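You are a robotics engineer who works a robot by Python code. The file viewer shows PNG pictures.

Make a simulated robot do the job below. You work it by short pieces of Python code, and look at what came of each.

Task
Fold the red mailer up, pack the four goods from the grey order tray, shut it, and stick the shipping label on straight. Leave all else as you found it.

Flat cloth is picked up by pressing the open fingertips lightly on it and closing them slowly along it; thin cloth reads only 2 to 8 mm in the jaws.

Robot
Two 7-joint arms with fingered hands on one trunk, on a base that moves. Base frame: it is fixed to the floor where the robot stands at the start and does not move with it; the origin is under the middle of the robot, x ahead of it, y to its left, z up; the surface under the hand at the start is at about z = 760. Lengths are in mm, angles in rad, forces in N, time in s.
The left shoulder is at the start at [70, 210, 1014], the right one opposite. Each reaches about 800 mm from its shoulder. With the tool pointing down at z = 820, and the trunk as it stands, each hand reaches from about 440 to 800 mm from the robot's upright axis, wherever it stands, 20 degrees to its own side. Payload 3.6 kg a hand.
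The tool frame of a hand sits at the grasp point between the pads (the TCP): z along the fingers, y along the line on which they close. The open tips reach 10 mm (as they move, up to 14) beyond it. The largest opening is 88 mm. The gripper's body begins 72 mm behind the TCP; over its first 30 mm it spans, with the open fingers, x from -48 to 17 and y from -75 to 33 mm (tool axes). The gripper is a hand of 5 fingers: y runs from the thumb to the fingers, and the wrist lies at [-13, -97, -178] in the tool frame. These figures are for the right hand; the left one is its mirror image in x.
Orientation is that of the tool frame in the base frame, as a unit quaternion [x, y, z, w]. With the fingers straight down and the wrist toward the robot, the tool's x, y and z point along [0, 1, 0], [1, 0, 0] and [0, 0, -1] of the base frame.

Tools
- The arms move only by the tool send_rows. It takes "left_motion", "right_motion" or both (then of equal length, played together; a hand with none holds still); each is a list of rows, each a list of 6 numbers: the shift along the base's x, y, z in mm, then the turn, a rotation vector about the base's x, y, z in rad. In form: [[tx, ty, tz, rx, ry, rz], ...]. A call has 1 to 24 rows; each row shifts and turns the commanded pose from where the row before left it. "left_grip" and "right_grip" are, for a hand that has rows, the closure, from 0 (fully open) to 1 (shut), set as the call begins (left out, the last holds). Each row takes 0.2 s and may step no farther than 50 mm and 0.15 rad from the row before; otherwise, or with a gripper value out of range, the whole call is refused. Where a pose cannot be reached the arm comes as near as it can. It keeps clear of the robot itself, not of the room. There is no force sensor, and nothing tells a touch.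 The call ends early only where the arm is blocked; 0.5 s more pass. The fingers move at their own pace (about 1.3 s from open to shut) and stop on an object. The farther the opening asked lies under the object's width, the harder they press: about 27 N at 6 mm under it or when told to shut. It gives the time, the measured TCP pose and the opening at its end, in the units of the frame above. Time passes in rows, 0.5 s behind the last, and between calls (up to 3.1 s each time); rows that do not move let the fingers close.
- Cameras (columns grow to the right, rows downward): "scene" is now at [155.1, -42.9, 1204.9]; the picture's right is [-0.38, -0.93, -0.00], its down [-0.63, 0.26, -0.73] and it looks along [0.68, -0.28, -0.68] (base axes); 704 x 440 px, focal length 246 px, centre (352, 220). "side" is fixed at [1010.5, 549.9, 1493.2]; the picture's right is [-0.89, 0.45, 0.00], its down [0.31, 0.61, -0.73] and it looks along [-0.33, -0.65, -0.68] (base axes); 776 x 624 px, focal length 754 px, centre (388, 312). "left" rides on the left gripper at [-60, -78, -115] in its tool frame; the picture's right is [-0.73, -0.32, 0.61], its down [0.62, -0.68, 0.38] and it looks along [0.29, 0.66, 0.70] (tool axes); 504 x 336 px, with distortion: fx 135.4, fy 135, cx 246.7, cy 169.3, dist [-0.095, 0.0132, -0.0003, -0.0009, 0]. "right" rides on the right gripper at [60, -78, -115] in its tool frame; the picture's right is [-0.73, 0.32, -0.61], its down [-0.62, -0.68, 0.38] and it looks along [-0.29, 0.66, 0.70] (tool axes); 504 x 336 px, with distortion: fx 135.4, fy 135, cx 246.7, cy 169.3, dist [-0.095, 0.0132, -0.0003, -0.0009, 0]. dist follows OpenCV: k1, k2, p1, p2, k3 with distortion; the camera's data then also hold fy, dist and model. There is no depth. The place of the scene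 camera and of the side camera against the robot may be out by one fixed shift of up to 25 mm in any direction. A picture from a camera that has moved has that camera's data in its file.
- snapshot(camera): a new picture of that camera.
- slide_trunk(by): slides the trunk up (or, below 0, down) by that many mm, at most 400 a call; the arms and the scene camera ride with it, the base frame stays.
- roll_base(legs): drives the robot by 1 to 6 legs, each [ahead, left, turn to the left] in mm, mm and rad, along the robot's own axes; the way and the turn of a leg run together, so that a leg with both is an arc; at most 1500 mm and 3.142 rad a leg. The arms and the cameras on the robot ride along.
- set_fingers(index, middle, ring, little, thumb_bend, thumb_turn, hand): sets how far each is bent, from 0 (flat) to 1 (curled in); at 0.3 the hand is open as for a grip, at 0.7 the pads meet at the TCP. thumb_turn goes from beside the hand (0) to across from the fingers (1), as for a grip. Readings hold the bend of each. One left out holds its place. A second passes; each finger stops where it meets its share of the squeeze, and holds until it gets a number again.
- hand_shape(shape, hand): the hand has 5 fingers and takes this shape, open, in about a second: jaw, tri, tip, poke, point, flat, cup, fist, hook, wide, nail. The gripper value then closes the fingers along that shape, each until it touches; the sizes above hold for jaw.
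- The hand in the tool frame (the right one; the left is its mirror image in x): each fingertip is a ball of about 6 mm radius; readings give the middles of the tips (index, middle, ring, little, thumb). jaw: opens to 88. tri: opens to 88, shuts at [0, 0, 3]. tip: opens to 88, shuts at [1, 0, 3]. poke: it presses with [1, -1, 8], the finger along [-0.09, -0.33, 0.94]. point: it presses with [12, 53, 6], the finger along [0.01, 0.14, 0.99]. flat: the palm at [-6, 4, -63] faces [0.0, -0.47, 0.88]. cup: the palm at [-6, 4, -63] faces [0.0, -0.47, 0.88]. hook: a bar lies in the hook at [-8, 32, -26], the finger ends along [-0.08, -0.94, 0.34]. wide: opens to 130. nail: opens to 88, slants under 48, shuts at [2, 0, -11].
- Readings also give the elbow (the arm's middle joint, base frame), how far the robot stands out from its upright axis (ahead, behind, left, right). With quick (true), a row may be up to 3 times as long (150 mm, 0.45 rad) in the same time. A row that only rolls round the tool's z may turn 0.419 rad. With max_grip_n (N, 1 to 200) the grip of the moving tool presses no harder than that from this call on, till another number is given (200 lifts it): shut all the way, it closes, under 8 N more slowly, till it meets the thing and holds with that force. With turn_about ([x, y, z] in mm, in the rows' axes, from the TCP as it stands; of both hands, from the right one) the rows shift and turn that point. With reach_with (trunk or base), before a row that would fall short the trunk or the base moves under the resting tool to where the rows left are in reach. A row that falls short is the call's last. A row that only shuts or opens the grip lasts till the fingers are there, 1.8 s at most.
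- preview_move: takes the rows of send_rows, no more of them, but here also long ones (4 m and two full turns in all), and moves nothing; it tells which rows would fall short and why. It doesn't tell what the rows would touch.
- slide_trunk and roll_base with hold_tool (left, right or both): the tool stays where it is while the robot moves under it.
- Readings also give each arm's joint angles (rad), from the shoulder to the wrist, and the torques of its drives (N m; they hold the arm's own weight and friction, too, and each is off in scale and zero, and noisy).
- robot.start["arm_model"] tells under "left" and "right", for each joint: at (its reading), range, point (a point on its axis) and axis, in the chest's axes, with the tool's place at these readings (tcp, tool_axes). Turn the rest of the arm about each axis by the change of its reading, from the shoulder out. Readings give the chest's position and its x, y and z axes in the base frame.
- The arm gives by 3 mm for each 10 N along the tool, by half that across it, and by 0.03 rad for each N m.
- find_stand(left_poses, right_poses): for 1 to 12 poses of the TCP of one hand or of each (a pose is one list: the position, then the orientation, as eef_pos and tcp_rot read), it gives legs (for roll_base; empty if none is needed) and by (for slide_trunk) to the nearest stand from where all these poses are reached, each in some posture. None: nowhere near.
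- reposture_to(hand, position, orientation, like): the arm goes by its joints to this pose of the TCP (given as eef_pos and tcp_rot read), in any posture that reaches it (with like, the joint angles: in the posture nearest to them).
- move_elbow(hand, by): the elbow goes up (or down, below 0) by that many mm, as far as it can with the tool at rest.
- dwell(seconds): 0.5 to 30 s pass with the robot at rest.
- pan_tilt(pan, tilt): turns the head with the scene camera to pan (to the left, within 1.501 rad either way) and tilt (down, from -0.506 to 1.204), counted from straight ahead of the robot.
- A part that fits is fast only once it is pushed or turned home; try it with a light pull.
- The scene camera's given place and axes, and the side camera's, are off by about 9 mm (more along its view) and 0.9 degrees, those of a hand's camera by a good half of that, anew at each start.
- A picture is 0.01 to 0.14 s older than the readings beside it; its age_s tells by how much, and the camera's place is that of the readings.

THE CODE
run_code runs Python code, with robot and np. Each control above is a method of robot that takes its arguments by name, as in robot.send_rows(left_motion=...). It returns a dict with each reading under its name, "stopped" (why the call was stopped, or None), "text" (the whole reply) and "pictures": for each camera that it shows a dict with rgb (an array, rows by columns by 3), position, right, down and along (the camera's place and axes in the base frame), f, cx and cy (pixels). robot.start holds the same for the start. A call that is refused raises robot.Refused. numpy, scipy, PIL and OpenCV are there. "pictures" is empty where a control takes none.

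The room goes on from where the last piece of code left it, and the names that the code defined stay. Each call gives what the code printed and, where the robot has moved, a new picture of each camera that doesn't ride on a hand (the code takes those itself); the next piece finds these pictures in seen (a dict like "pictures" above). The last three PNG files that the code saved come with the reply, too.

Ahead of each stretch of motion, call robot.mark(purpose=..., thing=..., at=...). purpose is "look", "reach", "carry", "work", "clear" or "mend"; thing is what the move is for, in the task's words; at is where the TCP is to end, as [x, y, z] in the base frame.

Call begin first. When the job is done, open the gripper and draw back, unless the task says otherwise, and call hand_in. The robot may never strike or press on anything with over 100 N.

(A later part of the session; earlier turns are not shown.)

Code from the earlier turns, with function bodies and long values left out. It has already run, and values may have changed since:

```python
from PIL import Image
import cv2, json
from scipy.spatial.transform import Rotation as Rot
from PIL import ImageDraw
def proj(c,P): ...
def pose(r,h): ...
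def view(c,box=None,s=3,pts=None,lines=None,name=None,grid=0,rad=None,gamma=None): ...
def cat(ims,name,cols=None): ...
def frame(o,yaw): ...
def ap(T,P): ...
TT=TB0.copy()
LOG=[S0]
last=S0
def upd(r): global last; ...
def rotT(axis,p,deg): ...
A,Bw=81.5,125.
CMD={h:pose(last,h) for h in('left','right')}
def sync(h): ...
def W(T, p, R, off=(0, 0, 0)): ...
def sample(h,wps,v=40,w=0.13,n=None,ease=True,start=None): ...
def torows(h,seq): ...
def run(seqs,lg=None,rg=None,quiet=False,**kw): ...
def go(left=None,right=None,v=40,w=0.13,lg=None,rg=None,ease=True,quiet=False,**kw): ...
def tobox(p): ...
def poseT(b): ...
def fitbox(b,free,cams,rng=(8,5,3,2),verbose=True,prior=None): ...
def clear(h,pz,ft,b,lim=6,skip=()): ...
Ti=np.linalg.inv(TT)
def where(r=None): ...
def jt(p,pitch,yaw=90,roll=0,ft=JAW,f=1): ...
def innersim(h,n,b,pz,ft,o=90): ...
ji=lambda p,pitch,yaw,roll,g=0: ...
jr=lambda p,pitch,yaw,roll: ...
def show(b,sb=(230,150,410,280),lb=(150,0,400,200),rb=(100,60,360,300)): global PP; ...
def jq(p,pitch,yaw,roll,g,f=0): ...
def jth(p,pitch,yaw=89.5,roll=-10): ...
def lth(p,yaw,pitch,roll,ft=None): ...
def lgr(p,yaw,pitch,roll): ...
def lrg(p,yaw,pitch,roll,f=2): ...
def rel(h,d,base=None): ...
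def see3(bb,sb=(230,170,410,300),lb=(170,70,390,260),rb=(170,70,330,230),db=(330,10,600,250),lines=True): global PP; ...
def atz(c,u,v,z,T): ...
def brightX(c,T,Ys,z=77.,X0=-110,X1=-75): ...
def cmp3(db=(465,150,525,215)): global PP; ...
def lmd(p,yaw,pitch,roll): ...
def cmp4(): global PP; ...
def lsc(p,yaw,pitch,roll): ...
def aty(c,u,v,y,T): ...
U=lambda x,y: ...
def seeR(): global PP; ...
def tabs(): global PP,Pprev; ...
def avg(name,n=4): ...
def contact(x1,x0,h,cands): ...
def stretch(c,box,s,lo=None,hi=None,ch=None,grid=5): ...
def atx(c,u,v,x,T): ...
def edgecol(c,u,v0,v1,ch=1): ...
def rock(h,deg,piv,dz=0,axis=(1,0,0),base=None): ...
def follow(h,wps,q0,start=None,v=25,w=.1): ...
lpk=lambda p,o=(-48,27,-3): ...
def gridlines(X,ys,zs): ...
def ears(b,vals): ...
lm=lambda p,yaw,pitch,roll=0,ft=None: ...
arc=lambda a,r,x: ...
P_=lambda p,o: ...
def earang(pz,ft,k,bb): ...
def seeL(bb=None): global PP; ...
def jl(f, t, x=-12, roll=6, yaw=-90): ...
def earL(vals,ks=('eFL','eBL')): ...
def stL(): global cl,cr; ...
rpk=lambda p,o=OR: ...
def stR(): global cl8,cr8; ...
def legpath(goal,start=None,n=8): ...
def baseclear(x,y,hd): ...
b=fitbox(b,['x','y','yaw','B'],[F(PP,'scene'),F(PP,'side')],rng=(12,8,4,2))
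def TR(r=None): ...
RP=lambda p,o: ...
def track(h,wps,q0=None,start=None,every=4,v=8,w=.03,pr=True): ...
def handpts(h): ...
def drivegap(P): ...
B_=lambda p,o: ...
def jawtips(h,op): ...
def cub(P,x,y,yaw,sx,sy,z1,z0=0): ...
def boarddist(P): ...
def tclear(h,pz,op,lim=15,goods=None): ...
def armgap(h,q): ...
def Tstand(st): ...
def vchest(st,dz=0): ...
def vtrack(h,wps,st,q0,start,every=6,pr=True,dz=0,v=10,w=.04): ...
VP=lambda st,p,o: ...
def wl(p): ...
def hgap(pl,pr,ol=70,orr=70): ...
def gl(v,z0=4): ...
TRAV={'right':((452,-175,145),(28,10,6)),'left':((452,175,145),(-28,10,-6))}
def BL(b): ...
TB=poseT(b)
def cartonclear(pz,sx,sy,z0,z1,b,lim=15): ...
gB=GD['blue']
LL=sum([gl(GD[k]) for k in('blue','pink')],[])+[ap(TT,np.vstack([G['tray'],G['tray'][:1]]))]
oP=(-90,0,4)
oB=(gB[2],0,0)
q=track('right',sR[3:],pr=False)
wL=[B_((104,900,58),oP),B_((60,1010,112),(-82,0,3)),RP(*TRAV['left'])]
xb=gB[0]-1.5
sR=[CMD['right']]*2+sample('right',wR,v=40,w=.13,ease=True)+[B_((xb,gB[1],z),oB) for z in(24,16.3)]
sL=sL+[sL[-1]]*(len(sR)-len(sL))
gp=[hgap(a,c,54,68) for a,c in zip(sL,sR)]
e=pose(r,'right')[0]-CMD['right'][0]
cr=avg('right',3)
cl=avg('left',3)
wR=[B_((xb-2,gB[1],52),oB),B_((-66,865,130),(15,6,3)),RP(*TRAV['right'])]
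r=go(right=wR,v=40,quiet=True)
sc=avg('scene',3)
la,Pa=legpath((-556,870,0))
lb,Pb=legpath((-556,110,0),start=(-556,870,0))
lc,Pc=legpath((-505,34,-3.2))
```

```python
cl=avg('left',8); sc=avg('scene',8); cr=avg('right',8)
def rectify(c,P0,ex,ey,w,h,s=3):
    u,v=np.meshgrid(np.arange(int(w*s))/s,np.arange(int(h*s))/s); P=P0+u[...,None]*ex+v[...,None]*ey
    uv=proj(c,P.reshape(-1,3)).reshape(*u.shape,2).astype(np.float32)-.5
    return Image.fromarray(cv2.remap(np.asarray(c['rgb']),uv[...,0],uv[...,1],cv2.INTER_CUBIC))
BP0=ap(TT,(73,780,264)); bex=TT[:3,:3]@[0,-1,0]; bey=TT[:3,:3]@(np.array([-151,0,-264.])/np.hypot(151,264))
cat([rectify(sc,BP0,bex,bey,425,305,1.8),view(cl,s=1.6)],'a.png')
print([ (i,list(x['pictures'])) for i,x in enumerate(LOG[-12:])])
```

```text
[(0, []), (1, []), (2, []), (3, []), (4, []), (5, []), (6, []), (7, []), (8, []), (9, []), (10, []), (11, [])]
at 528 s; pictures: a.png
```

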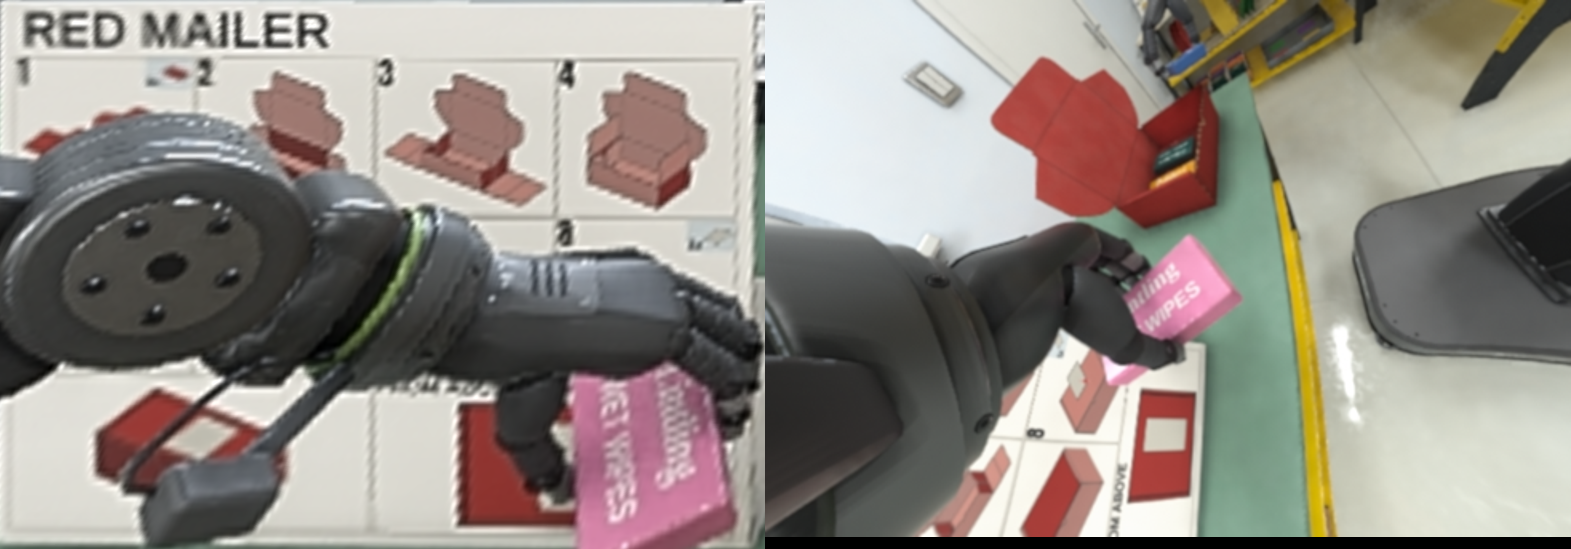

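```python
im=rectify(cl,BP0+bex*200+bey*110,bex,bey,230,200,5); d=ImageDraw.Draw(im,'RGBA')
for x in range(0,1150,50): d.line([(x,0),(x,1000)],fill=(0,0,255,50)); d.text((x+2,2),str(x),fill=(0,0,255,255))
for y in range(0,1000,50): d.line([(0,y),(1150,y)],fill=(0,0,255,50)); d.text((2,y+2),str(y),fill=(0,0,255,255))
im.save('a.png')
```

```text
at 528 s; pictures: a.png
```

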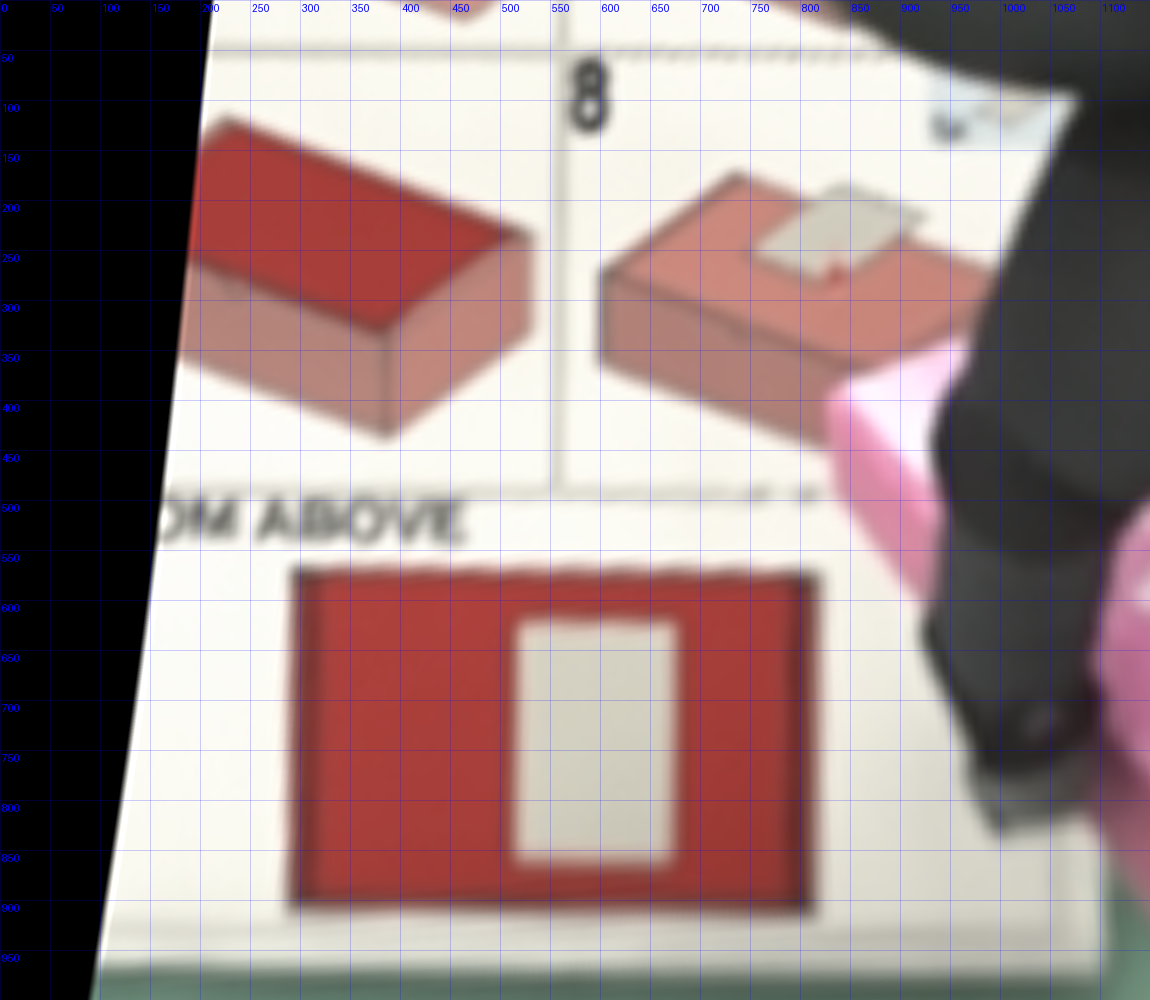

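```python
def Tlid(a): return rotT((0,-1,0),(A,0,0),a['B'])@rotT((0,-1,0),(161,0,0),a['lid'])
def Rx(d): return Rot.from_euler('x',d,degrees=True).as_matrix()
def flap_pose(h,a,s0,d0,beta,delta,th=None,off=(0,0,3),T0=None):
    s=1 if h=='left' else -1; th=a['dL' if s>0 else 'dR'] if th is None else th
    T=(poseT(a) if T0 is None else T0)@Tlid(a)@rotT((s,0,0),(0,s*114,0),th); be=np.radians(beta)
    y=np.array([0,0,-1.]); z=np.array([-np.sin(be),-s*np.cos(be),0]); R=np.c_[np.cross(y,z),y,z]@Rx(delta)
    return W(T,(161+s0,s*(114+d0),0),R,off)
def tuck_pose(a,d0,Y0,gam,delta,th=None,off=(0,0,3)):
    th=a['tuck'] if th is None else th; T=poseT(a)@Tlid(a)@rotT((0,-1,0),(321,0,0),th); g=np.radians(gam)
    y=np.array([0,0,-1.]); z=np.array([-np.cos(g),np.sin(g),0]); R=np.c_[np.cross(y,z),y,z]@Rx(delta)
    return W(T,(321+d0,Y0,0),R,off)
st=(-505,34,-3.2); qR=[1.3,0.56,-1.88,1.49,1.99,-0.59,-0.97]; s0=P_((18,-38,36),(90,0,0))
for gam in(35,50):
    wp=[P_((0,-75,128),(74,0,0)),P_((20,-140,270),(30,0,20)),tuck_pose(b,95,-95,gam,0),tuck_pose(b,50,-60,gam,0)]
    q,ep,mg,m6=vtrack('right',wp,st,qR,s0,pr=False); print('gam',gam,np.round(q,2),ep,mg,m6); p0=wp[-1]
    for th,de in[(20,-5),(45,0),(70,8),(90,15),(110,22)]:
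        x=tuck_pose(b,50,-60,gam,de,th); q,ep,mg,m6=vtrack('right',[x],st,q,p0,pr=False); p0=x
        print('  ',th,np.round(tobox(x[0])),np.round(q,2),ep,mg,m6,clear('right',x,jawtips('right',3),dict(b,tuck=th),lim=20))
```

```text
gam 35 [ 2.    0.58 -2.1   1.5   1.97 -0.63  1.04] 0.0 0.46 0.57
   20 [103. -62. 289.] [ 1.97  0.75 -2.1   1.94  0.58 -0.55  2.1 ] 0.0 0.22 0.32 tuck:thumb -0
   45 [ 82. -62. 279.] [ 1.66  0.88 -1.92  2.1  -0.14 -0.73  2.27] 0.0 0.41 0.58 tuck:thumb -1
   70 [ 67. -62. 263.] [ 1.44  0.9  -1.88  2.1  -0.72 -0.82  2.37] 0.0 0.4 0.74 tuck:thumb -1
   90 [ 62. -62. 246.] [ 1.32  0.88 -1.9   2.02 -1.11 -0.91  2.43] 0.0 0.42 0.83 tuck:thumb -1
   110 [ 62. -62. 228.] [ 1.25  0.81 -1.93  1.87 -1.42 -1.05  2.45] 0.0 0.36 0.93 tuck:thumb -1
gam 50 [ 1.92  0.68 -2.07  1.55  2.11 -0.44  0.98] 0.0 0.5 0.44
   20 [103. -62. 288.] [ 2.2   0.59 -2.56  1.92  2.62  0.42  0.39] 0.0 0.0 0.01 tuck:thumb -0
   45 [ 82. -62. 279.] [ 2.07  0.66 -2.56  2.    2.33  0.79  0.22] 0.0 0.0 0.46 tuck:thumb -0
   70 [ 68. -62. 262.] [ 1.92  0.67 -2.57  1.96  2.03  1.04  0.06] 0.0 0.0 0.82 tuck:thumb -1
   90 [ 62. -62. 246.] [ 1.81  0.64 -2.57  1.87  1.84  1.19 -0.1 ] 0.0 0.0 1.06 tuck:thumb -1
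   110 [ 62. -62. 228.] [ 1.71  0.6  -2.57  1.75  1.71  1.32 -0.28] 0.0 0.0 1.21 tuck:thumb -1
at 528 s; pictures: none, as the robot has not moved
```

```python
def seqflap(h,beta,s0,d0,st,q0,pr=True,tuck=50,beta2=None):
    s=1 if h=='left' else -1; a=dict(b,tuck=tuck); p0=VP(st,(452,175*s,170),(-28*s,10,-6*s)); q=q0; out=[]
    steps=[(0,-2,0,beta),(25,-2,0,beta),(50,-2,8,beta),(75,-2,18,beta),(97,-2,26,beta),(97,15,26,beta),(96,30,26,beta),(96,48,26,beta2 or beta)]
    for th,lid,de,be in steps:
        aa=dict(a,lid=lid,dL=th,dR=th); x=flap_pose(h,aa,s0,d0,be,de); q,ep,mg,m6=vtrack(h,[x],st,q,p0,pr=False); p0=x; out.append(x)
        if pr: print('  ',th,lid,np.round(tobox(x[0])),np.round(q,2),ep,mg,m6,clear(h,x,jawtips(h,3),aa,lim=18))
    return out
for beta,s0_,d0 in[(60,118,42),(45,115,48)]:
    print('beta',beta); oR=seqflap('right',beta,s0_,d0,st,[1.62,1.24,-2,2.29,.68,-.62,1.04]); oL=seqflap('left',beta,s0_,d0,st,[1.62,1.24,-2,2.29,.68,-.62,1.04],pr=False); print([hgap(a,c,3,3) for a,c in zip(oL,oR)])
```

```text
beta 60
   0 -2 [ 107. -158.  198.] [ 1.7   0.87 -1.89  1.62  1.58 -0.66  0.98] 0.0 0.25 0.62 dR:thumb -0
   25 -2 [  89. -153.  201.] [ 1.77  0.86 -1.95  1.88  1.03 -0.92  1.89] 0.0 0.49 0.66 dR:thumb -1
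   50 -2 [  74. -142.  203.] [ 1.78  0.75 -1.92  1.91  1.07 -1.22  2.3 ] 0.0 0.19 0.95 dR:thumb -1
   75 -2 [  66. -126.  204.] [ 1.76  0.65 -1.87  1.87  1.18 -1.4   2.67] 0.0 0.01 1.24 dR:thumb -1
   97 -2 [  64. -110.  204.] [ 1.84  0.53 -1.95  1.8   1.34 -1.41  3.  ] 3.4 0.0 1.41 dR:thumb -2
   97 15 [  29. -110.  191.] [ 1.53  0.79 -1.7   2.06  0.84 -1.41  3.  ] 36.8 0.0 1.41 dR:thumb -2
   96 30 [   2. -111.  172.] [ 0.78  0.89 -1.25  2.26  0.07 -1.41  3.  ] 42.9 0.0 1.41 dR:thumb -2
   96 48 [ -22. -111.  140.] [-0.31 -0.09 -0.4   2.24 -0.88 -0.9   2.22] 0.0 0.04 0.9 dR:thumb -2
[290, 204, 146, 126, 73, 73, 79, 79]
beta 45
   0 -2 [ 107. -164.  195.] [ 1.59  0.95 -1.84  1.59  1.9  -0.47  0.74] 0.0 0.25 0.44 dR:thumb -0
   25 -2 [  86. -159.  198.] [ 1.69  0.99 -1.94  1.95  0.81 -0.69  2.11] 0.0 0.51 0.38 dR:thumb -1
   50 -2 [  69. -147.  200.] [ 1.67  0.9  -1.87  2.07  0.74 -1.1   2.53] 0.0 0.31 0.74 dR:thumb -1
   75 -2 [  59. -128.  202.] [ 1.64  0.76 -1.81  2.08  0.81 -1.4   2.89] 0.0 0.01 1.14 dR:thumb -1
   97 -2 [  57. -109.  202.] [ 1.68  0.67 -1.82  1.92  0.98 -1.41  3.  ] 28.3 0.0 1.41 dR:thumb -2
   97 15 [  23. -109.  187.] [ 0.96  0.87 -1.33  2.19  0.18 -1.41  3.  ] 45.1 0.0 1.41 dR:thumb -2
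   96 30 [  -3. -110.  166.] [-0.18 -0.11 -0.41  2.26 -0.81 -1.08  2.09] 54.9 0.0 1.08 dR:thumb -2
   96 48 [ -25. -110.  133.] [-0.37 -0.07 -0.38  2.08 -1.38 -0.62  2.77] 0.0 0.23 0.62 F:palm 6 | eFR:palm 7 | dR:thumb -2 | oR:palm 5 | sR:palm 6 | iR:little 9
[304, 290, 210, 153, 62, 62, 69, 69]
at 528 s; pictures: none, as the robot has not moved
```

```python
robot.mark(purpose='carry',thing='blue and pink cartons (goods) to the red mailer',at=wl(P_((15,-38,36),(0,0,0))[0]))
upd(robot.roll_base(legs=[lc])); sync('left'); sync('right'); print(where(),last['chest position'],last['left_opening'],last['right_opening'])
sc=avg('scene',6); sd=avg('side',4); cl=avg('left',4); cr=avg('right',4)
def glb(x,y,sx,sy,z0,z1,yaw=0):
    T=TB@frame((x,y,0),np.radians(yaw)); c=np.array([[1,1],[1,-1],[-1,-1],[-1,1],[1,1]])*[sx/2,sy/2]
    return [ap(T,np.c_[c,np.full(5,z1)])]+[ap(T,np.array([[*p,z0],[*p,z1]])) for p in c[:4]]
LG=glb(13.4,36.5,115,47,1,17.5)+glb(17,-36.5,101,48,1,22)
cat([view(sc,(280,180,420,290),s=6,lines=LG),view(sd,(380,110,520,240),s=5,lines=LG)],'a.png')
cat([view(cl,(130,70,400,300),s=3,lines=LG),view(cr,(110,70,380,300),s=3,lines=LG)],'b.png')
```

```text
[-507.6   34.1   -3.4] [-27.3, -285.0, 1161.9] 49.5 46.5
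at 530 s; pictures: scene, side, a.png, b.png
```

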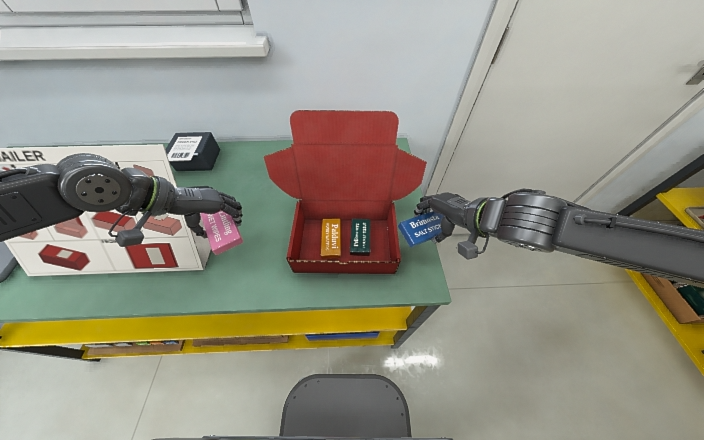

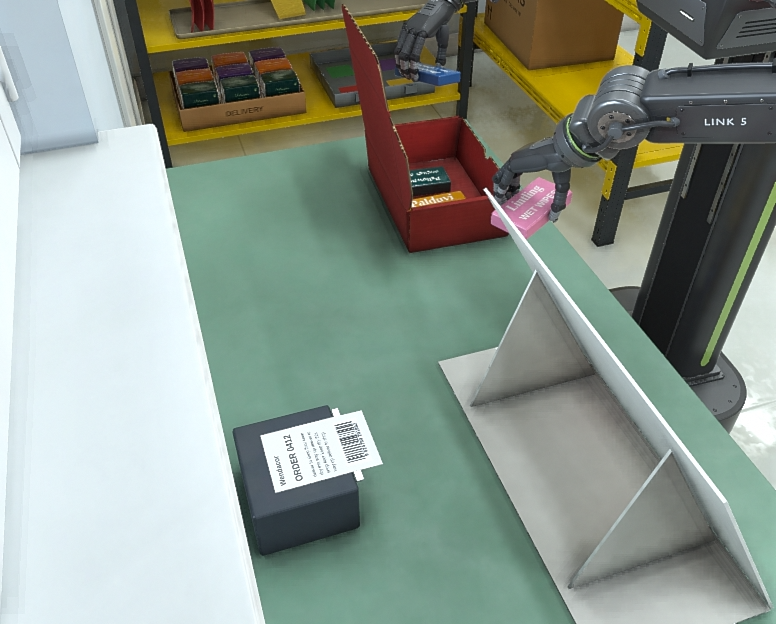

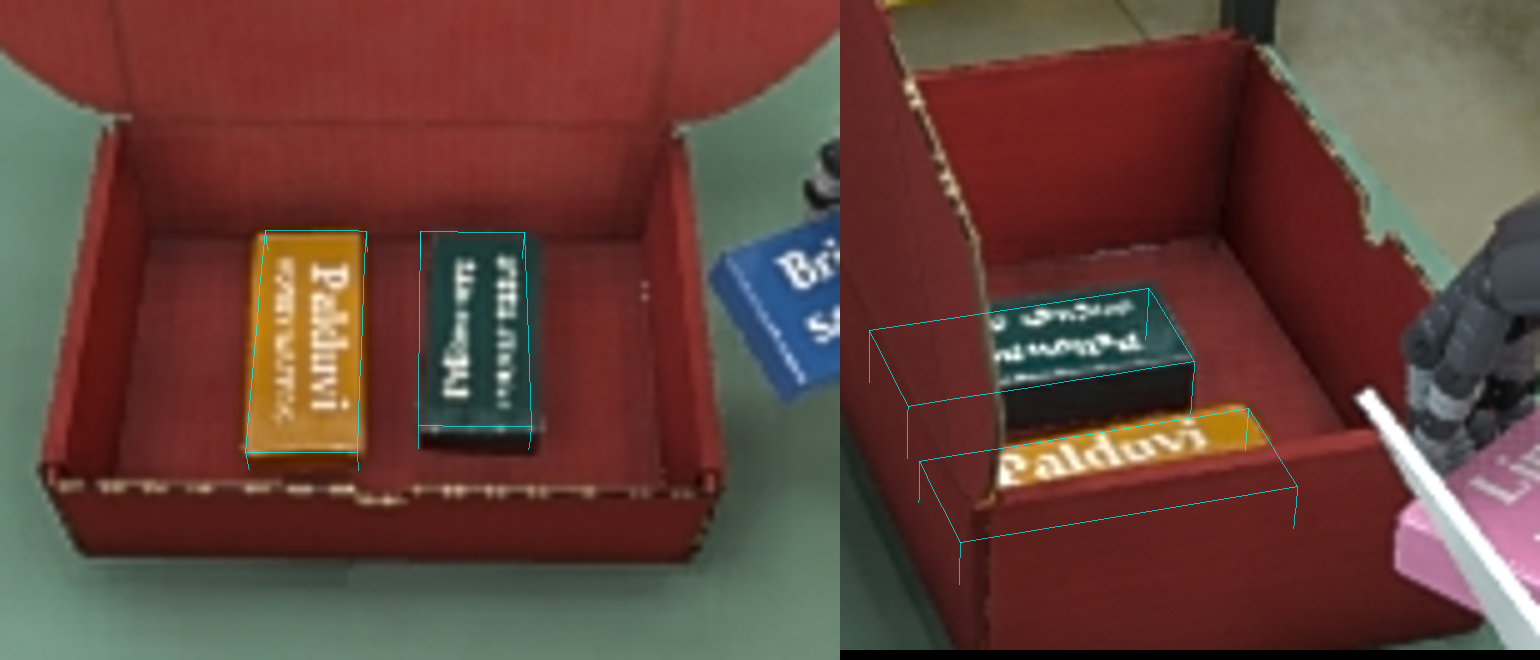

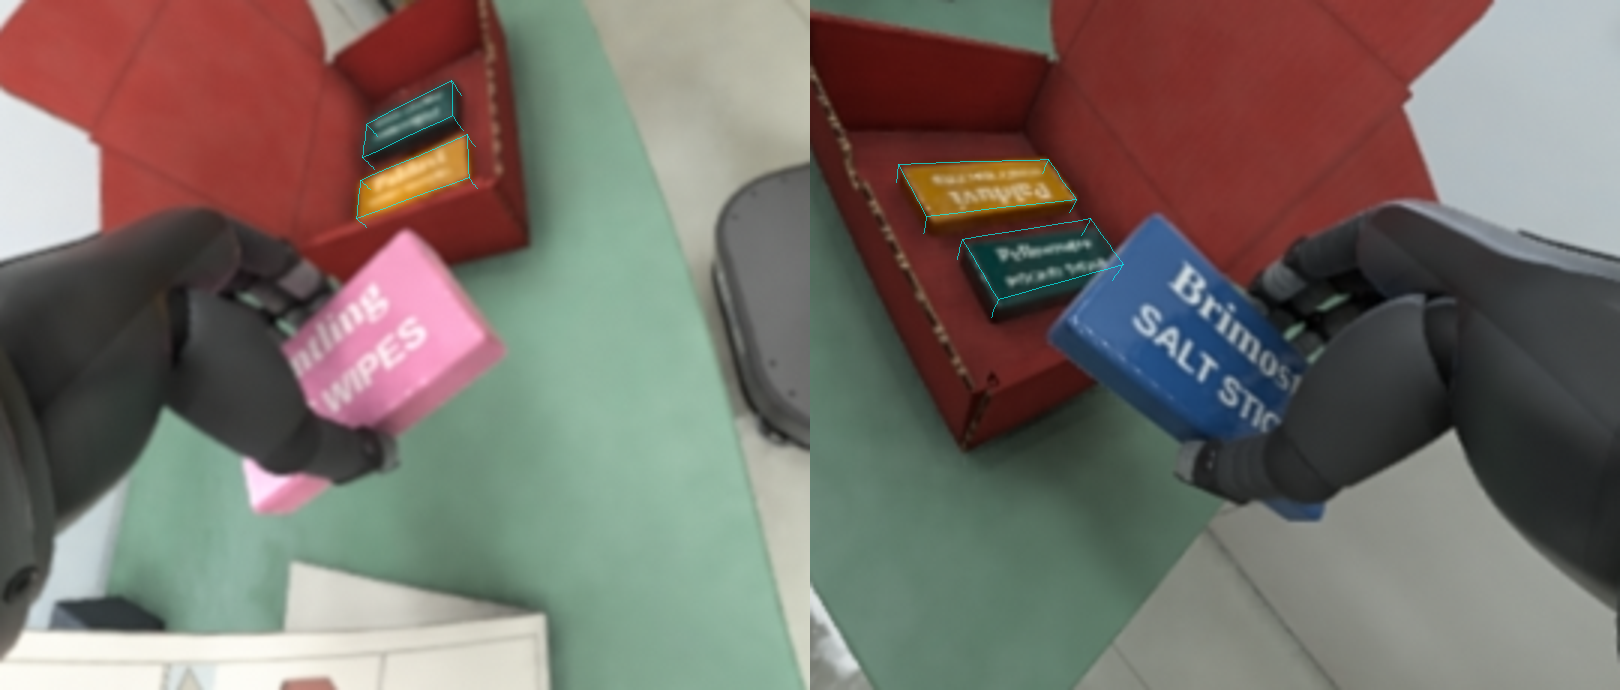

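```python
wR=[P_((-12,-125,137),(47,0,0)),P_((0,-72,130),(74,0,0)),P_((14,-40,98),(90,0,0)),P_((17,-39,64),(90,0,0))]
print(track('right',wR,pr=False))
S=sample('right',wR,v=35,w=.14,ease=False)+[P_((17,-39,z),(90,0,0)) for z in (44,36,32.5)]
print([clear('right',x,jawtips('right',50),b,lim=12)+'/'+cartonclear(x,108,50,-5,13,b,12) for x in S])
robot.mark(purpose='carry',thing='blue carton (goods) into the red mailer',at=wl(S[-1][0]))
r=run({'right':S})
cr=avg('right',3); sd=avg('side',2)
cat([view(cr,(110,70,380,300),s=3),view(sd,(340,60,540,270),s=3.3)],'a.png')
```

```text
(array([ 1.34,  0.56, -1.75,  1.49,  1.9 , -0.77, -0.88]), np.float64(0.0), np.float64(0.25))
['/', '/', '/', '/', '/', '/', '/', '/', '/', '/', '/', '/B 12', '/B 11']
right tcp(box) [ 17.3  -37.05  36.29] err [0.3  1.95 3.79] rot err [ 0.   -0.01  0.  ] open 46.4 q [1.281, 0.534, -1.747, 1.438, 1.883, -0.737, -0.918] tau [11.13, 2.77, 4.28, 0.05, -0.01, 0.16, 0.04]
at 533 s; pictures: scene, side, a.png
```

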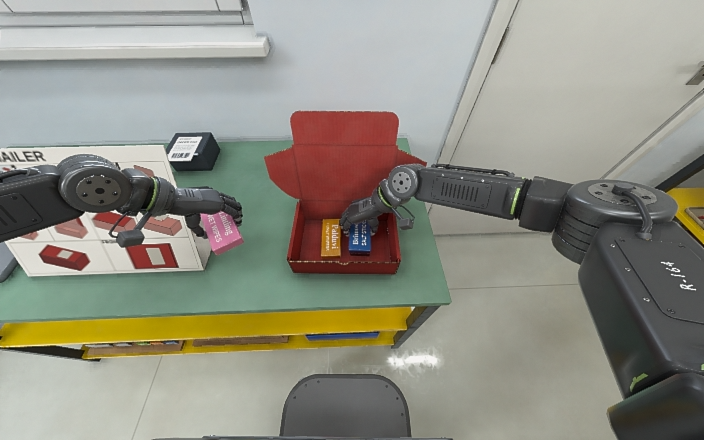

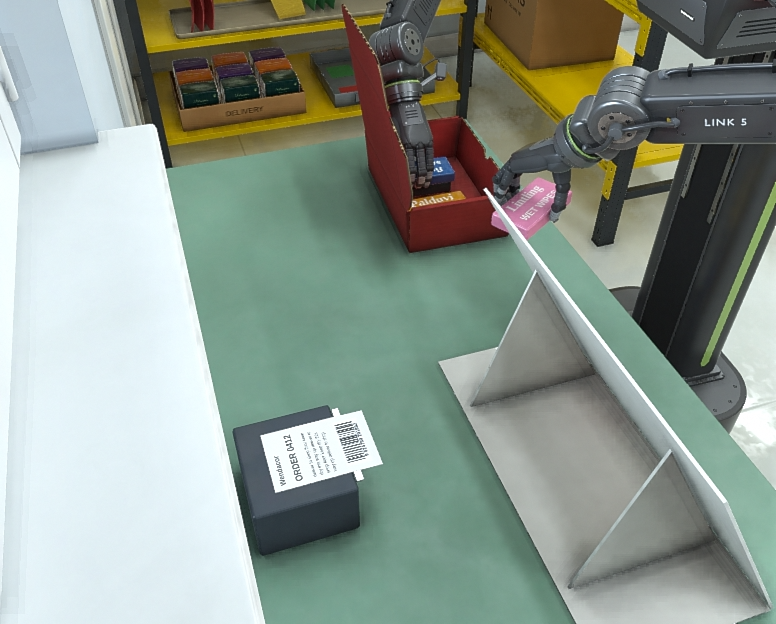

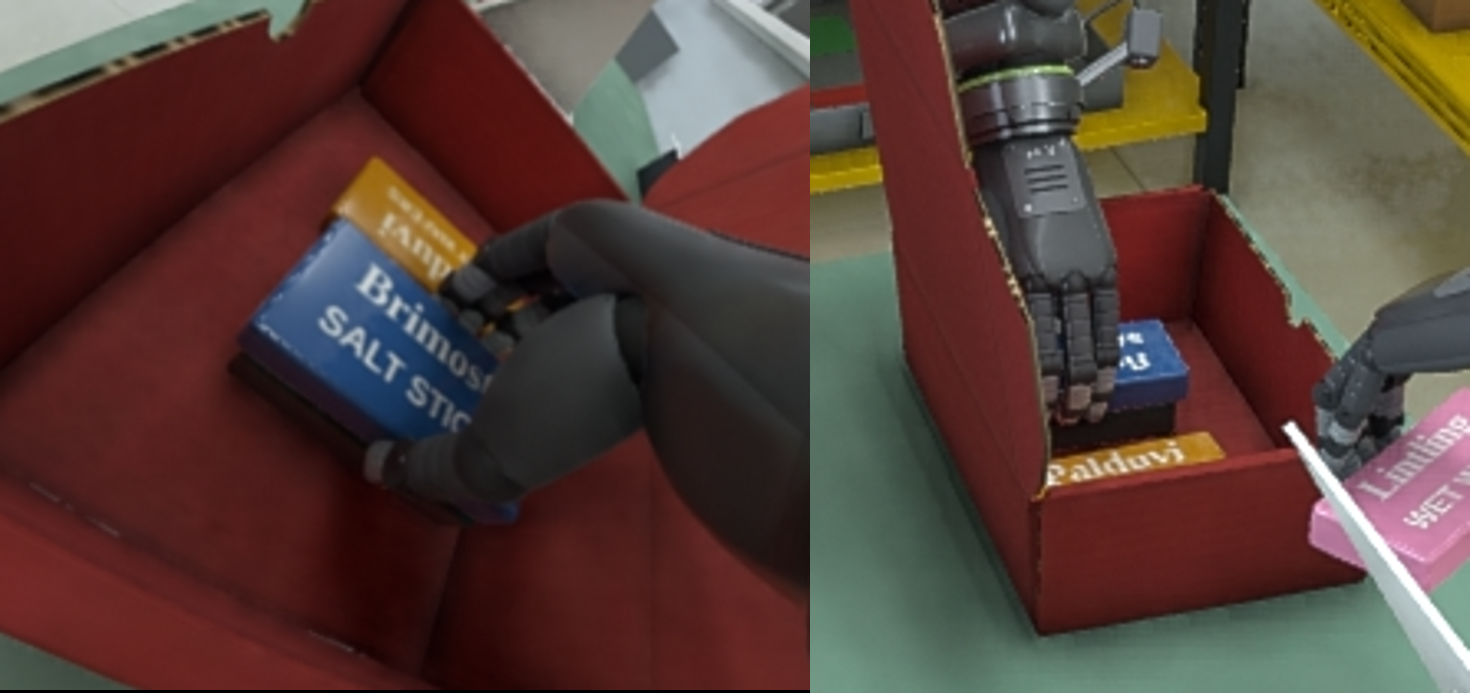

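```python
wR=[P_((13,-42,105),(88,0,0)),P_((-2,-95,175),(62,0,5)),P_((15,-125,280),(30,-2,20)),P_((75,-112,338),(8,-6,31)),tuck_pose(b,98,-93,35,0)]
wL=[P_((-12,130,140),(-66,0,2)),P_((-2,72,130),(-80,0,3)),P_((10,40,98),(-90,0,4)),P_((13,38,62),(-90,0,4))]
sR=sample('right',wR,v=40,w=.14); sL=[CMD['left']]*2+sample('left',wL,v=38,w=.14,ease=False)+[P_((13,38,z),(-90,0,4)) for z in (42,34.5,31)]
n=max(len(sR),len(sL)); sR+=[sR[-1]]*(n-len(sR)); sL+=[sL[-1]]*(n-len(sL))
for a,c in zip(sL,sR): print(np.round(tobox(a[0])),np.round(tobox(c[0])),hgap(a,c,54,66),clear('right',c,jawtips('right',66),b,lim=20),'//',clear('left',a,jawtips('left',54),b,lim=12),cartonclear(a,108,54,-7,14,b,14))
print(track('right',wR,every=8)); print(track('left',wL,pr=False)); print(robot.preview_move(left_motion=torows('left',sL),right_motion=torows('right',sR))['text'][:100])
```

```text
[-47. 253. 151.] [ 16. -40.  51.] 217  // board:wrist 7 
[-47. 253. 151.] [ 14. -41.  89.] 207  // board:wrist 7 
[-37. 220. 148.] [ 11. -51. 116.] 175  //  
[-28. 186. 145.] [  6. -66. 136.] 154  //  
[-18. 153. 142.] [  2. -81. 156.] 137  //  
[-10. 120. 138.] [ -2. -95. 176.] 123  //  
[ -5.  90. 133.] [   2. -102.  199.] 105  //  
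[  2.  63. 121.] [   6. -108.  222.] 103  //  
[10. 40. 97.] [   9. -115.  245.] 123  //  
[13. 38. 62.] [  13. -121.  267.] 163  //  
[13. 38. 42.] [  23. -123.  288.] 189  //  
[13. 38. 34.] [  43. -119.  307.] 203  //  
[13. 38. 31.] [  62. -115.  326.] 217  //  base 12
[13. 38. 31.] [  86. -109.  338.] 226 tuck:middle 16 //  base 12
[13. 38. 31.] [118. -99. 336.] 221  //  base 12
[13. 38. 31.] [134. -95. 336.] 220  //  base 12
0 [504. -38.  40.] ep  0 mg 0.67 [ 1.29  0.54 -1.74  1.44  1.89 -0.75 -0.91]
8 [501. -40. 104.] ep  0 mg 0.62 [ 1.42  0.61 -1.74  1.59  1.88 -0.79 -0.76]
16 [493. -67. 140.] ep  0 mg 0.68 [ 1.52  0.74 -1.78  1.75  1.8  -0.74 -0.43]
24 [486. -94. 177.] ep  0 mg 0.62 [ 1.63  0.86 -1.81  1.89  1.7  -0.73 -0.09]
32 [ 493. -106.  218.] ep  0 mg 0.61 [ 1.71  0.91 -1.79  1.91  1.73 -0.77  0.13]
40 [ 499. -117.  259.] ep  0 mg 0.59 [ 1.79  0.96 -1.77  1.91  1.76 -0.82  0.36]
48 [ 520. -120.  296.] ep  0 mg 0.56 [ 1.85  0.95 -1.76  1.85  1.79 -0.86  0.58]
56 [ 555. -112.  330.] ep  0 mg 0.54 [ 1.89  0.88 -1.75  1.73  1.81 -0.87  0.79]
64 [607. -97. 336.] ep  0 mg 0.52 [ 1.88  0.72 -1.76  1.49  1.84 -0.89  0.94]
66 [622. -93. 336.] ep  0 mg 0.51 [ 1.87  0.67 -1.76  1.42  1.85 -0.9   0.97]
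(array([ 1.87,  0.67, -1.76,  1.42,  1.85, -0.9 ,  0.97]), np.float64(0.0), np.float64(0.51))
(array([ 1.41,  0.57, -1.87,  1.56,  1.87, -0.64, -0.84]), np.float64(0.0), np.float64(0.44))
every row is in reach
left fingertips at the last pose, as now bent (base frame): [[455.0, -378.0, 7
at 533 s; pictures: scene, side
```

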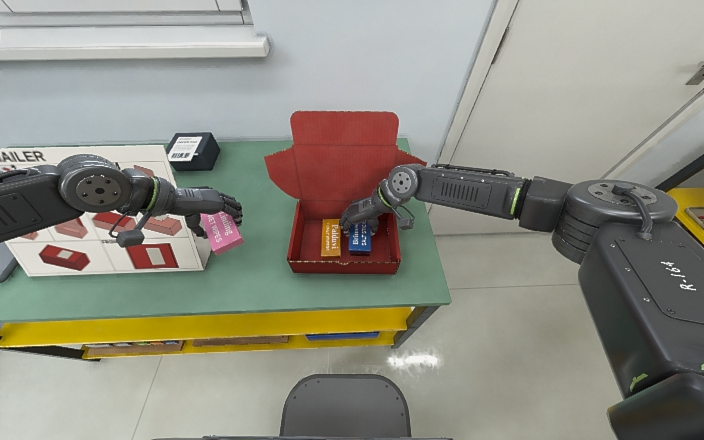

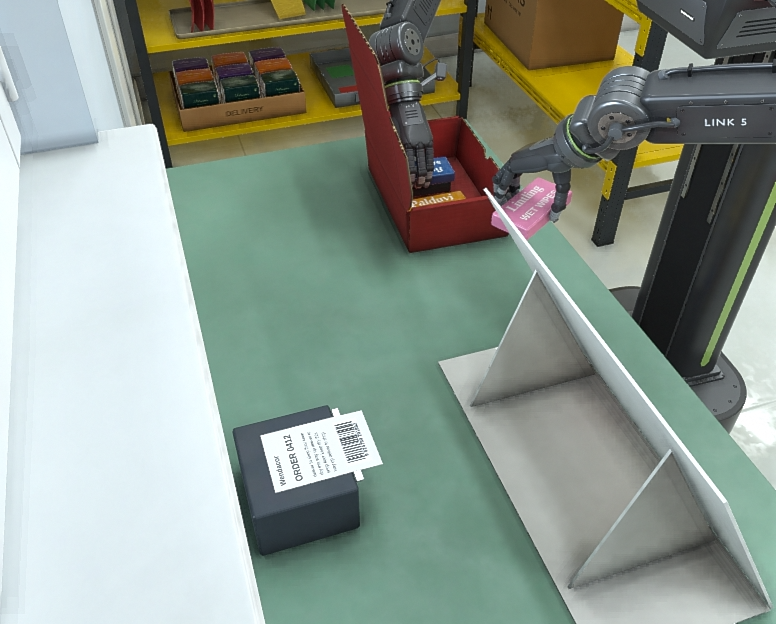

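```python
robot.mark(purpose='clear',thing='blue carton (goods): let go',at=wl(CMD['right'][0]))
r=upd(robot.send_rows(right_motion=[[0,0,0,0,0,0]],right_grip=.27)); print(r['right_opening'],r['clock'])
robot.mark(purpose='carry',thing='pink carton (goods) into the red mailer',at=wl(sL[-1][0]))
r=run({'left':sL,'right':sR})
cl=avg('left',3); cr=avg('right',3)
cat([view(cl,(130,70,400,300),s=3),view(cr,(110,70,380,300),s=3,lines=BL(b))],'a.png')
```

```text
65.6 534.7
left tcp(box) [13.07 36.64 32.29] err [ 0.07 -1.36  1.29] rot err [-0.  0. -0.] open 47.8 q [1.353, 0.555, -1.873, 1.524, 1.866, -0.602, -0.88] tau [13.12, 0.11, 5.34, 0.9, 0.14, -0.02, -0.03]
right tcp(box) [133.19 -95.11 336.29] err [-0.73 -0.39  0.63] rot err [-0. -0. -0.] open 65.7 q [1.888, 0.677, -1.78, 1.442, 1.848, -0.894, 0.993] tau [13.67, 0.34, 5.48, -1.76, -0.03, 0.58, 0.07]
at 539 s; pictures: scene, side, a.png
```

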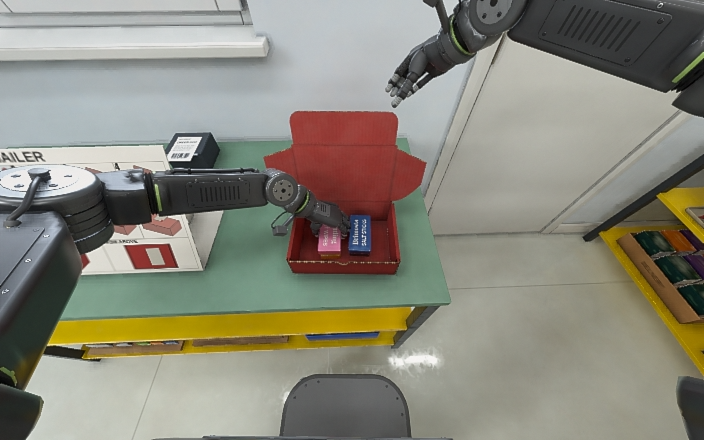

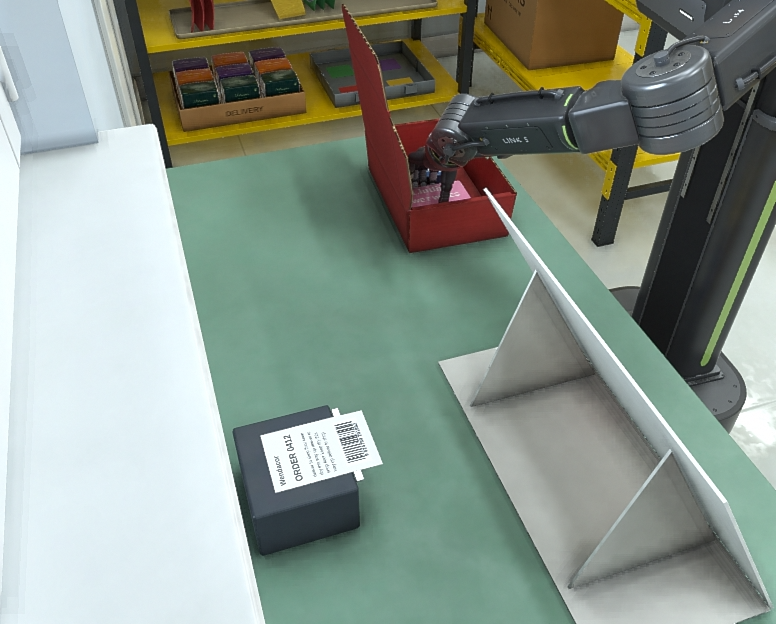

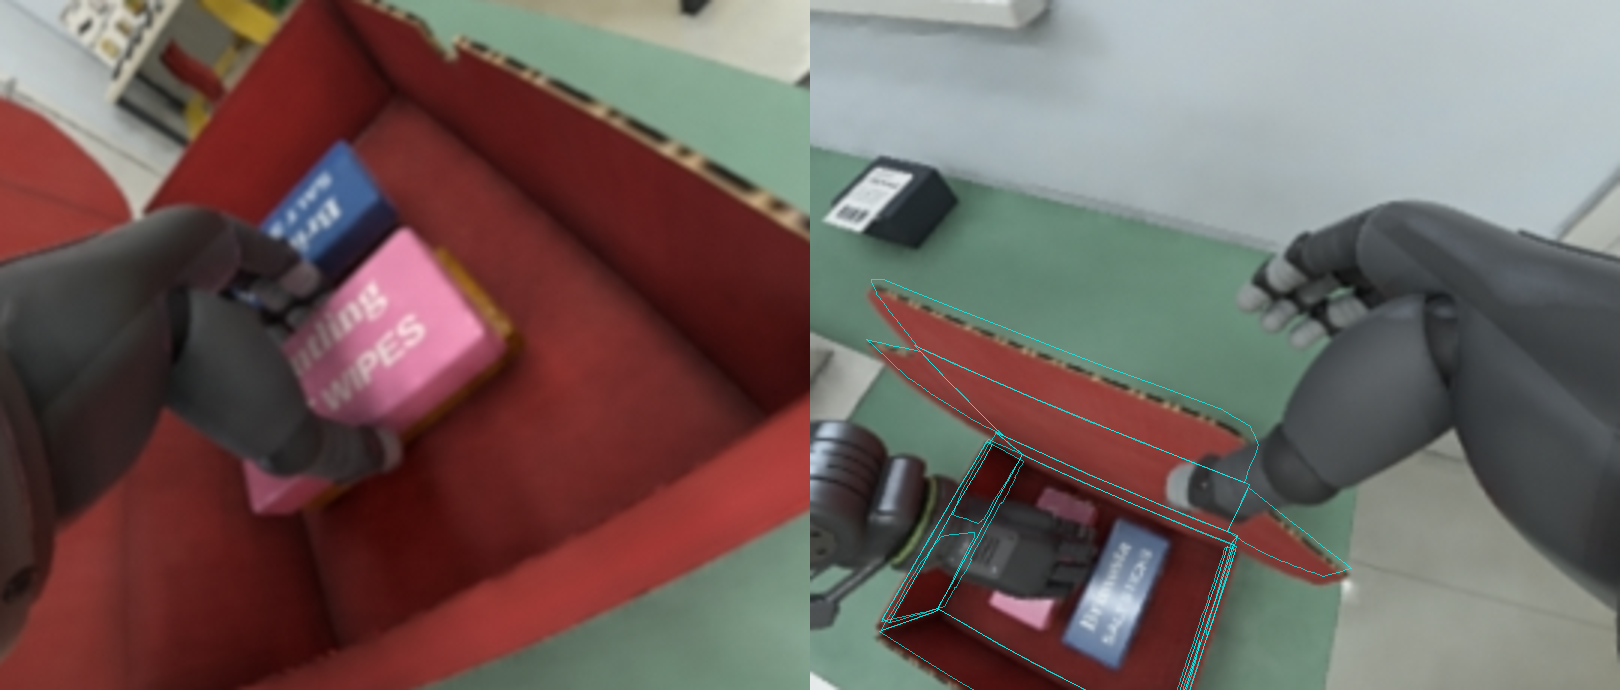

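```python
sc=avg('scene',4); sd=avg('side',4); cr=avg('right',4)
b=fitbox(b,['x','y','yaw','B','lid','tuck','dL','dR'],[sc,sd,cr],prior={'x':2,'y':2,'yaw':1,'B':3,'lid':4,'tuck':5,'dL':8,'dR':8}); TB=poseT(b)
def flap_pt(h,a,s0,d0,out=7.4,th=None):
    s=1 if h=='left' else -1; th=a['dL' if s>0 else 'dR'] if th is None else th
    return ap(poseT(a)@Tlid(a)@rotT((s,0,0),(0,s*114,0),th),(161+s0,s*(114+d0),-out))
def RY(deg): return TB[:3,:3]@Rot.from_euler('y',-deg,degrees=True).as_matrix()@TB[:3,:3].T
def flapplan(h,beta,s0,d0,thA=55,deA=10,op=34,frac=.5,tuck=50,lids=(15,30,46),thB=98):
    a=dict(b,tuck=tuck); k='dL' if h=='left' else 'dR'; out=[]
    for f in(0,.33,.66,1):
        th=b[k]+(thA-b[k])*f; aa=dict(a,dL=th,dR=th); out.append(('A',aa,flap_pose(h,aa,s0,d0,beta,deA*f*f),3))
    R=out[-1][2][1]; ix=jawtips(h,op)[0]; di=d0-5*np.sin(np.radians(beta))+3; si=s0+5*np.cos(np.radians(beta))
    for th in(70,84,thB):
        aa=dict(a,dL=th,dR=th); out.append(('B',aa,(flap_pt(h,aa,si,di)-R@ix,R),op))
    for lid in lids:
        aa=dict(a,dL=thB-1,dR=thB-1,lid=lid); R2=RY((lid-b['lid'])*frac)@R; out.append(('C',aa,(flap_pt(h,aa,si,di)-R2@ix,R2),op))
    return out
st=tuple(where())
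for beta,s0_,d0,frac in[(45,113,48,.3),(30,110,50,0),(55,116,44,.4)]:
    print('beta',beta); PR=flapplan('right',beta,s0_,d0,frac=frac); PL=flapplan('left',beta,s0_,d0,frac=frac); q=last['right_joint angles']; p0=CMD['right']
    for (ph,aa,x,op),l in zip(PR,PL):
        q,ep,mg,m6=vtrack('right',[x],st,q,p0,pr=False); p0=x
        print('  ',ph,round(aa['dR']),round(aa['lid']),np.round(tobox(x[0])),np.round(q,2),ep,mg,m6,hgap(l[2],x,op,op),clear('right',x,jawtips('right',op),aa,lim=15))
```

```text
n [140, 114, 72] med 0.57 {'x': (-22.9, 0.5), 'y': (5.8, 0.5), 'yaw': (-3.1, 0.2), 'B': (84.8, 0.6), 'lid': (-4.2, 0.9), 'tuck': (-0.4, 0.9), 'dL': (3.1, 1.2), 'dR': (16.8, 1.1)}
beta 45
   A 17 -4 [  93. -162.  195.] [ 1.71  0.99 -1.98  1.85  1.08 -0.52  1.78] 0.0 0.55 0.52 305 dR:thumb -1
   A 29 -4 [  83. -158.  197.] [ 1.67  0.99 -1.91  1.98  0.81 -0.78  2.17] 0.0 0.53 0.56 295 dR:thumb -1
   A 42 -4 [  75. -151.  198.] [ 1.66  0.94 -1.87  2.05  0.75 -1.01  2.4 ] 0.0 0.41 0.83 240 dR:thumb -1
   A 55 -4 [  67. -143.  199.] [ 1.65  0.88 -1.85  2.08  0.78 -1.17  2.58] 0.0 0.24 1.04 198 dR:thumb -1
   B 70 -4 [  47. -124.  206.] [ 1.66  0.85 -1.84  2.15  0.77 -1.25  2.65] 0.0 0.16 1.2 159 dR:index -0
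   B 84 -4 [  43. -113.  206.] [ 1.66  0.82 -1.83  2.16  0.77 -1.28  2.68] 0.0 0.14 1.26 138 dR:index -0
   B 98 -4 [  41. -101.  207.] [ 1.66  0.78 -1.83  2.16  0.77 -1.3   2.71] 0.0 0.11 1.29 114 dR:index -0
   C 97 15 [   2. -102.  188.] [ 1.59  0.82 -1.89  2.33  0.52 -1.4   2.87] 0.0 0.01 1.32 116 dR:index -0
   C 97 30 [ -23. -102.  166.] [ 1.57  0.82 -2.04  2.4   0.31 -1.41  3.  ] 5.1 0.0 1.41 116 dR:index -0
   C 97 46 [ -43. -102.  135.] [ 1.36  0.88 -2.02  2.4   0.01 -1.41  3.  ] 12.8 0.0 1.41 116 tuck:thumb 12 | dR:index -0
beta 30
   A 17 -4 [  92. -164.  192.] [ 1.48  1.09 -1.81  1.86  0.88 -0.3   1.97] 0.0 0.56 0.3 310 dR:thumb -0
   A 29 -4 [  81. -160.  193.] [ 1.3   1.1  -1.59  2.02  0.51 -0.63  2.36] 0.0 0.49 0.36 300 dR:thumb -1
   A 42 -4 [  72. -153.  195.] [ 1.26  1.06 -1.55  2.12  0.4  -0.91  2.55] 0.0 0.39 0.69 284 dR:thumb -1
   A 55 -4 [  65. -145.  196.] [ 1.25  0.99 -1.53  2.17  0.37 -1.14  2.69] 0.0 0.27 0.97 246 dR:thumb -1
   B 70 -4 [  43. -125.  202.] [ 1.24  0.96 -1.53  2.25  0.35 -1.24  2.73] 0.0 0.17 1.18 200 dR:index -0
   B 84 -4 [  39. -113.  202.] [ 1.24  0.92 -1.53  2.26  0.35 -1.29  2.75] 0.0 0.13 1.27 177 dR:index -0
   B 98 -4 [  37. -101.  203.] [ 1.24  0.88 -1.53  2.26  0.34 -1.32  2.76] 0.0 0.09 1.31 152 dR:index -0
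   C 97 15 [  -1. -102.  186.] [ 1.18  0.91 -1.57  2.37  0.24 -1.39  2.82] 0.0 0.03 1.34 154 dR:index -0
   C 97 30 [ -25. -102.  164.] [ 1.18  0.92 -1.69  2.42  0.13 -1.41  2.91] 0.0 0.0 1.4 154 dR:index -0
   C 97 46 [ -44. -102.  135.] [ 1.17  0.91 -1.82  2.42  0.01 -1.41  3.  ] 0.7 0.0 1.41 154 tuck:thumb 15 | dR:index -0
beta 55
   A 17 -4 [  95. -158.  198.] [ 1.81  0.9  -2.03  1.83  1.17 -0.67  1.69] 0.0 0.54 0.67 292 dR:thumb -1
   A 29 -4 [  86. -154.  200.] [ 1.81  0.88 -2.01  1.93  0.99 -0.88  2.05] 0.0 0.53 0.71 238 dR:thumb -1
   A 42 -4 [  78. -148.  201.] [ 1.81  0.82 -1.99  1.96  0.97 -1.06  2.28] 0.0 0.35 0.92 191 dR:thumb -1
   A 55 -4 [  71. -141.  202.] [ 1.81  0.77 -1.96  1.96  1.03 -1.19  2.46] 0.0 0.22 1.09 160 dR:thumb -1
   B 70 -4 [  52. -122.  209.] [ 1.82  0.74 -1.95  2.03  1.03 -1.25  2.53] 0.0 0.17 1.21 123 dR:index -0
   B 84 -4 [  48. -112.  209.] [ 1.82  0.72 -1.94  2.04  1.03 -1.27  2.56] 0.0 0.15 1.26 103 dR:index -0
   B 98 -4 [  47. -102.  209.] [ 1.82  0.69 -1.94  2.04  1.04 -1.28  2.59] 0.0 0.14 1.27 82 dR:index -0
   C 97 15 [   6. -103.  192.] [ 1.78  0.72 -2.    2.26  0.76 -1.37  2.82] 0.0 0.04 1.29 84 dR:index -0
   C 97 30 [ -20. -103.  170.] [ 1.76  0.71 -2.14  2.36  0.53 -1.41  3.  ] 4.1 0.0 1.39 84 tuck:palm 10 | dR:index -0
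   C 97 46 [ -41. -103.  140.] [ 1.57  0.8  -2.15  2.38  0.22 -1.41  3.  ] 18.0 0.0 1.41 84 tuck:thumb 2 | dR:index -0
at 539 s; pictures: none, as the robot has not moved
```

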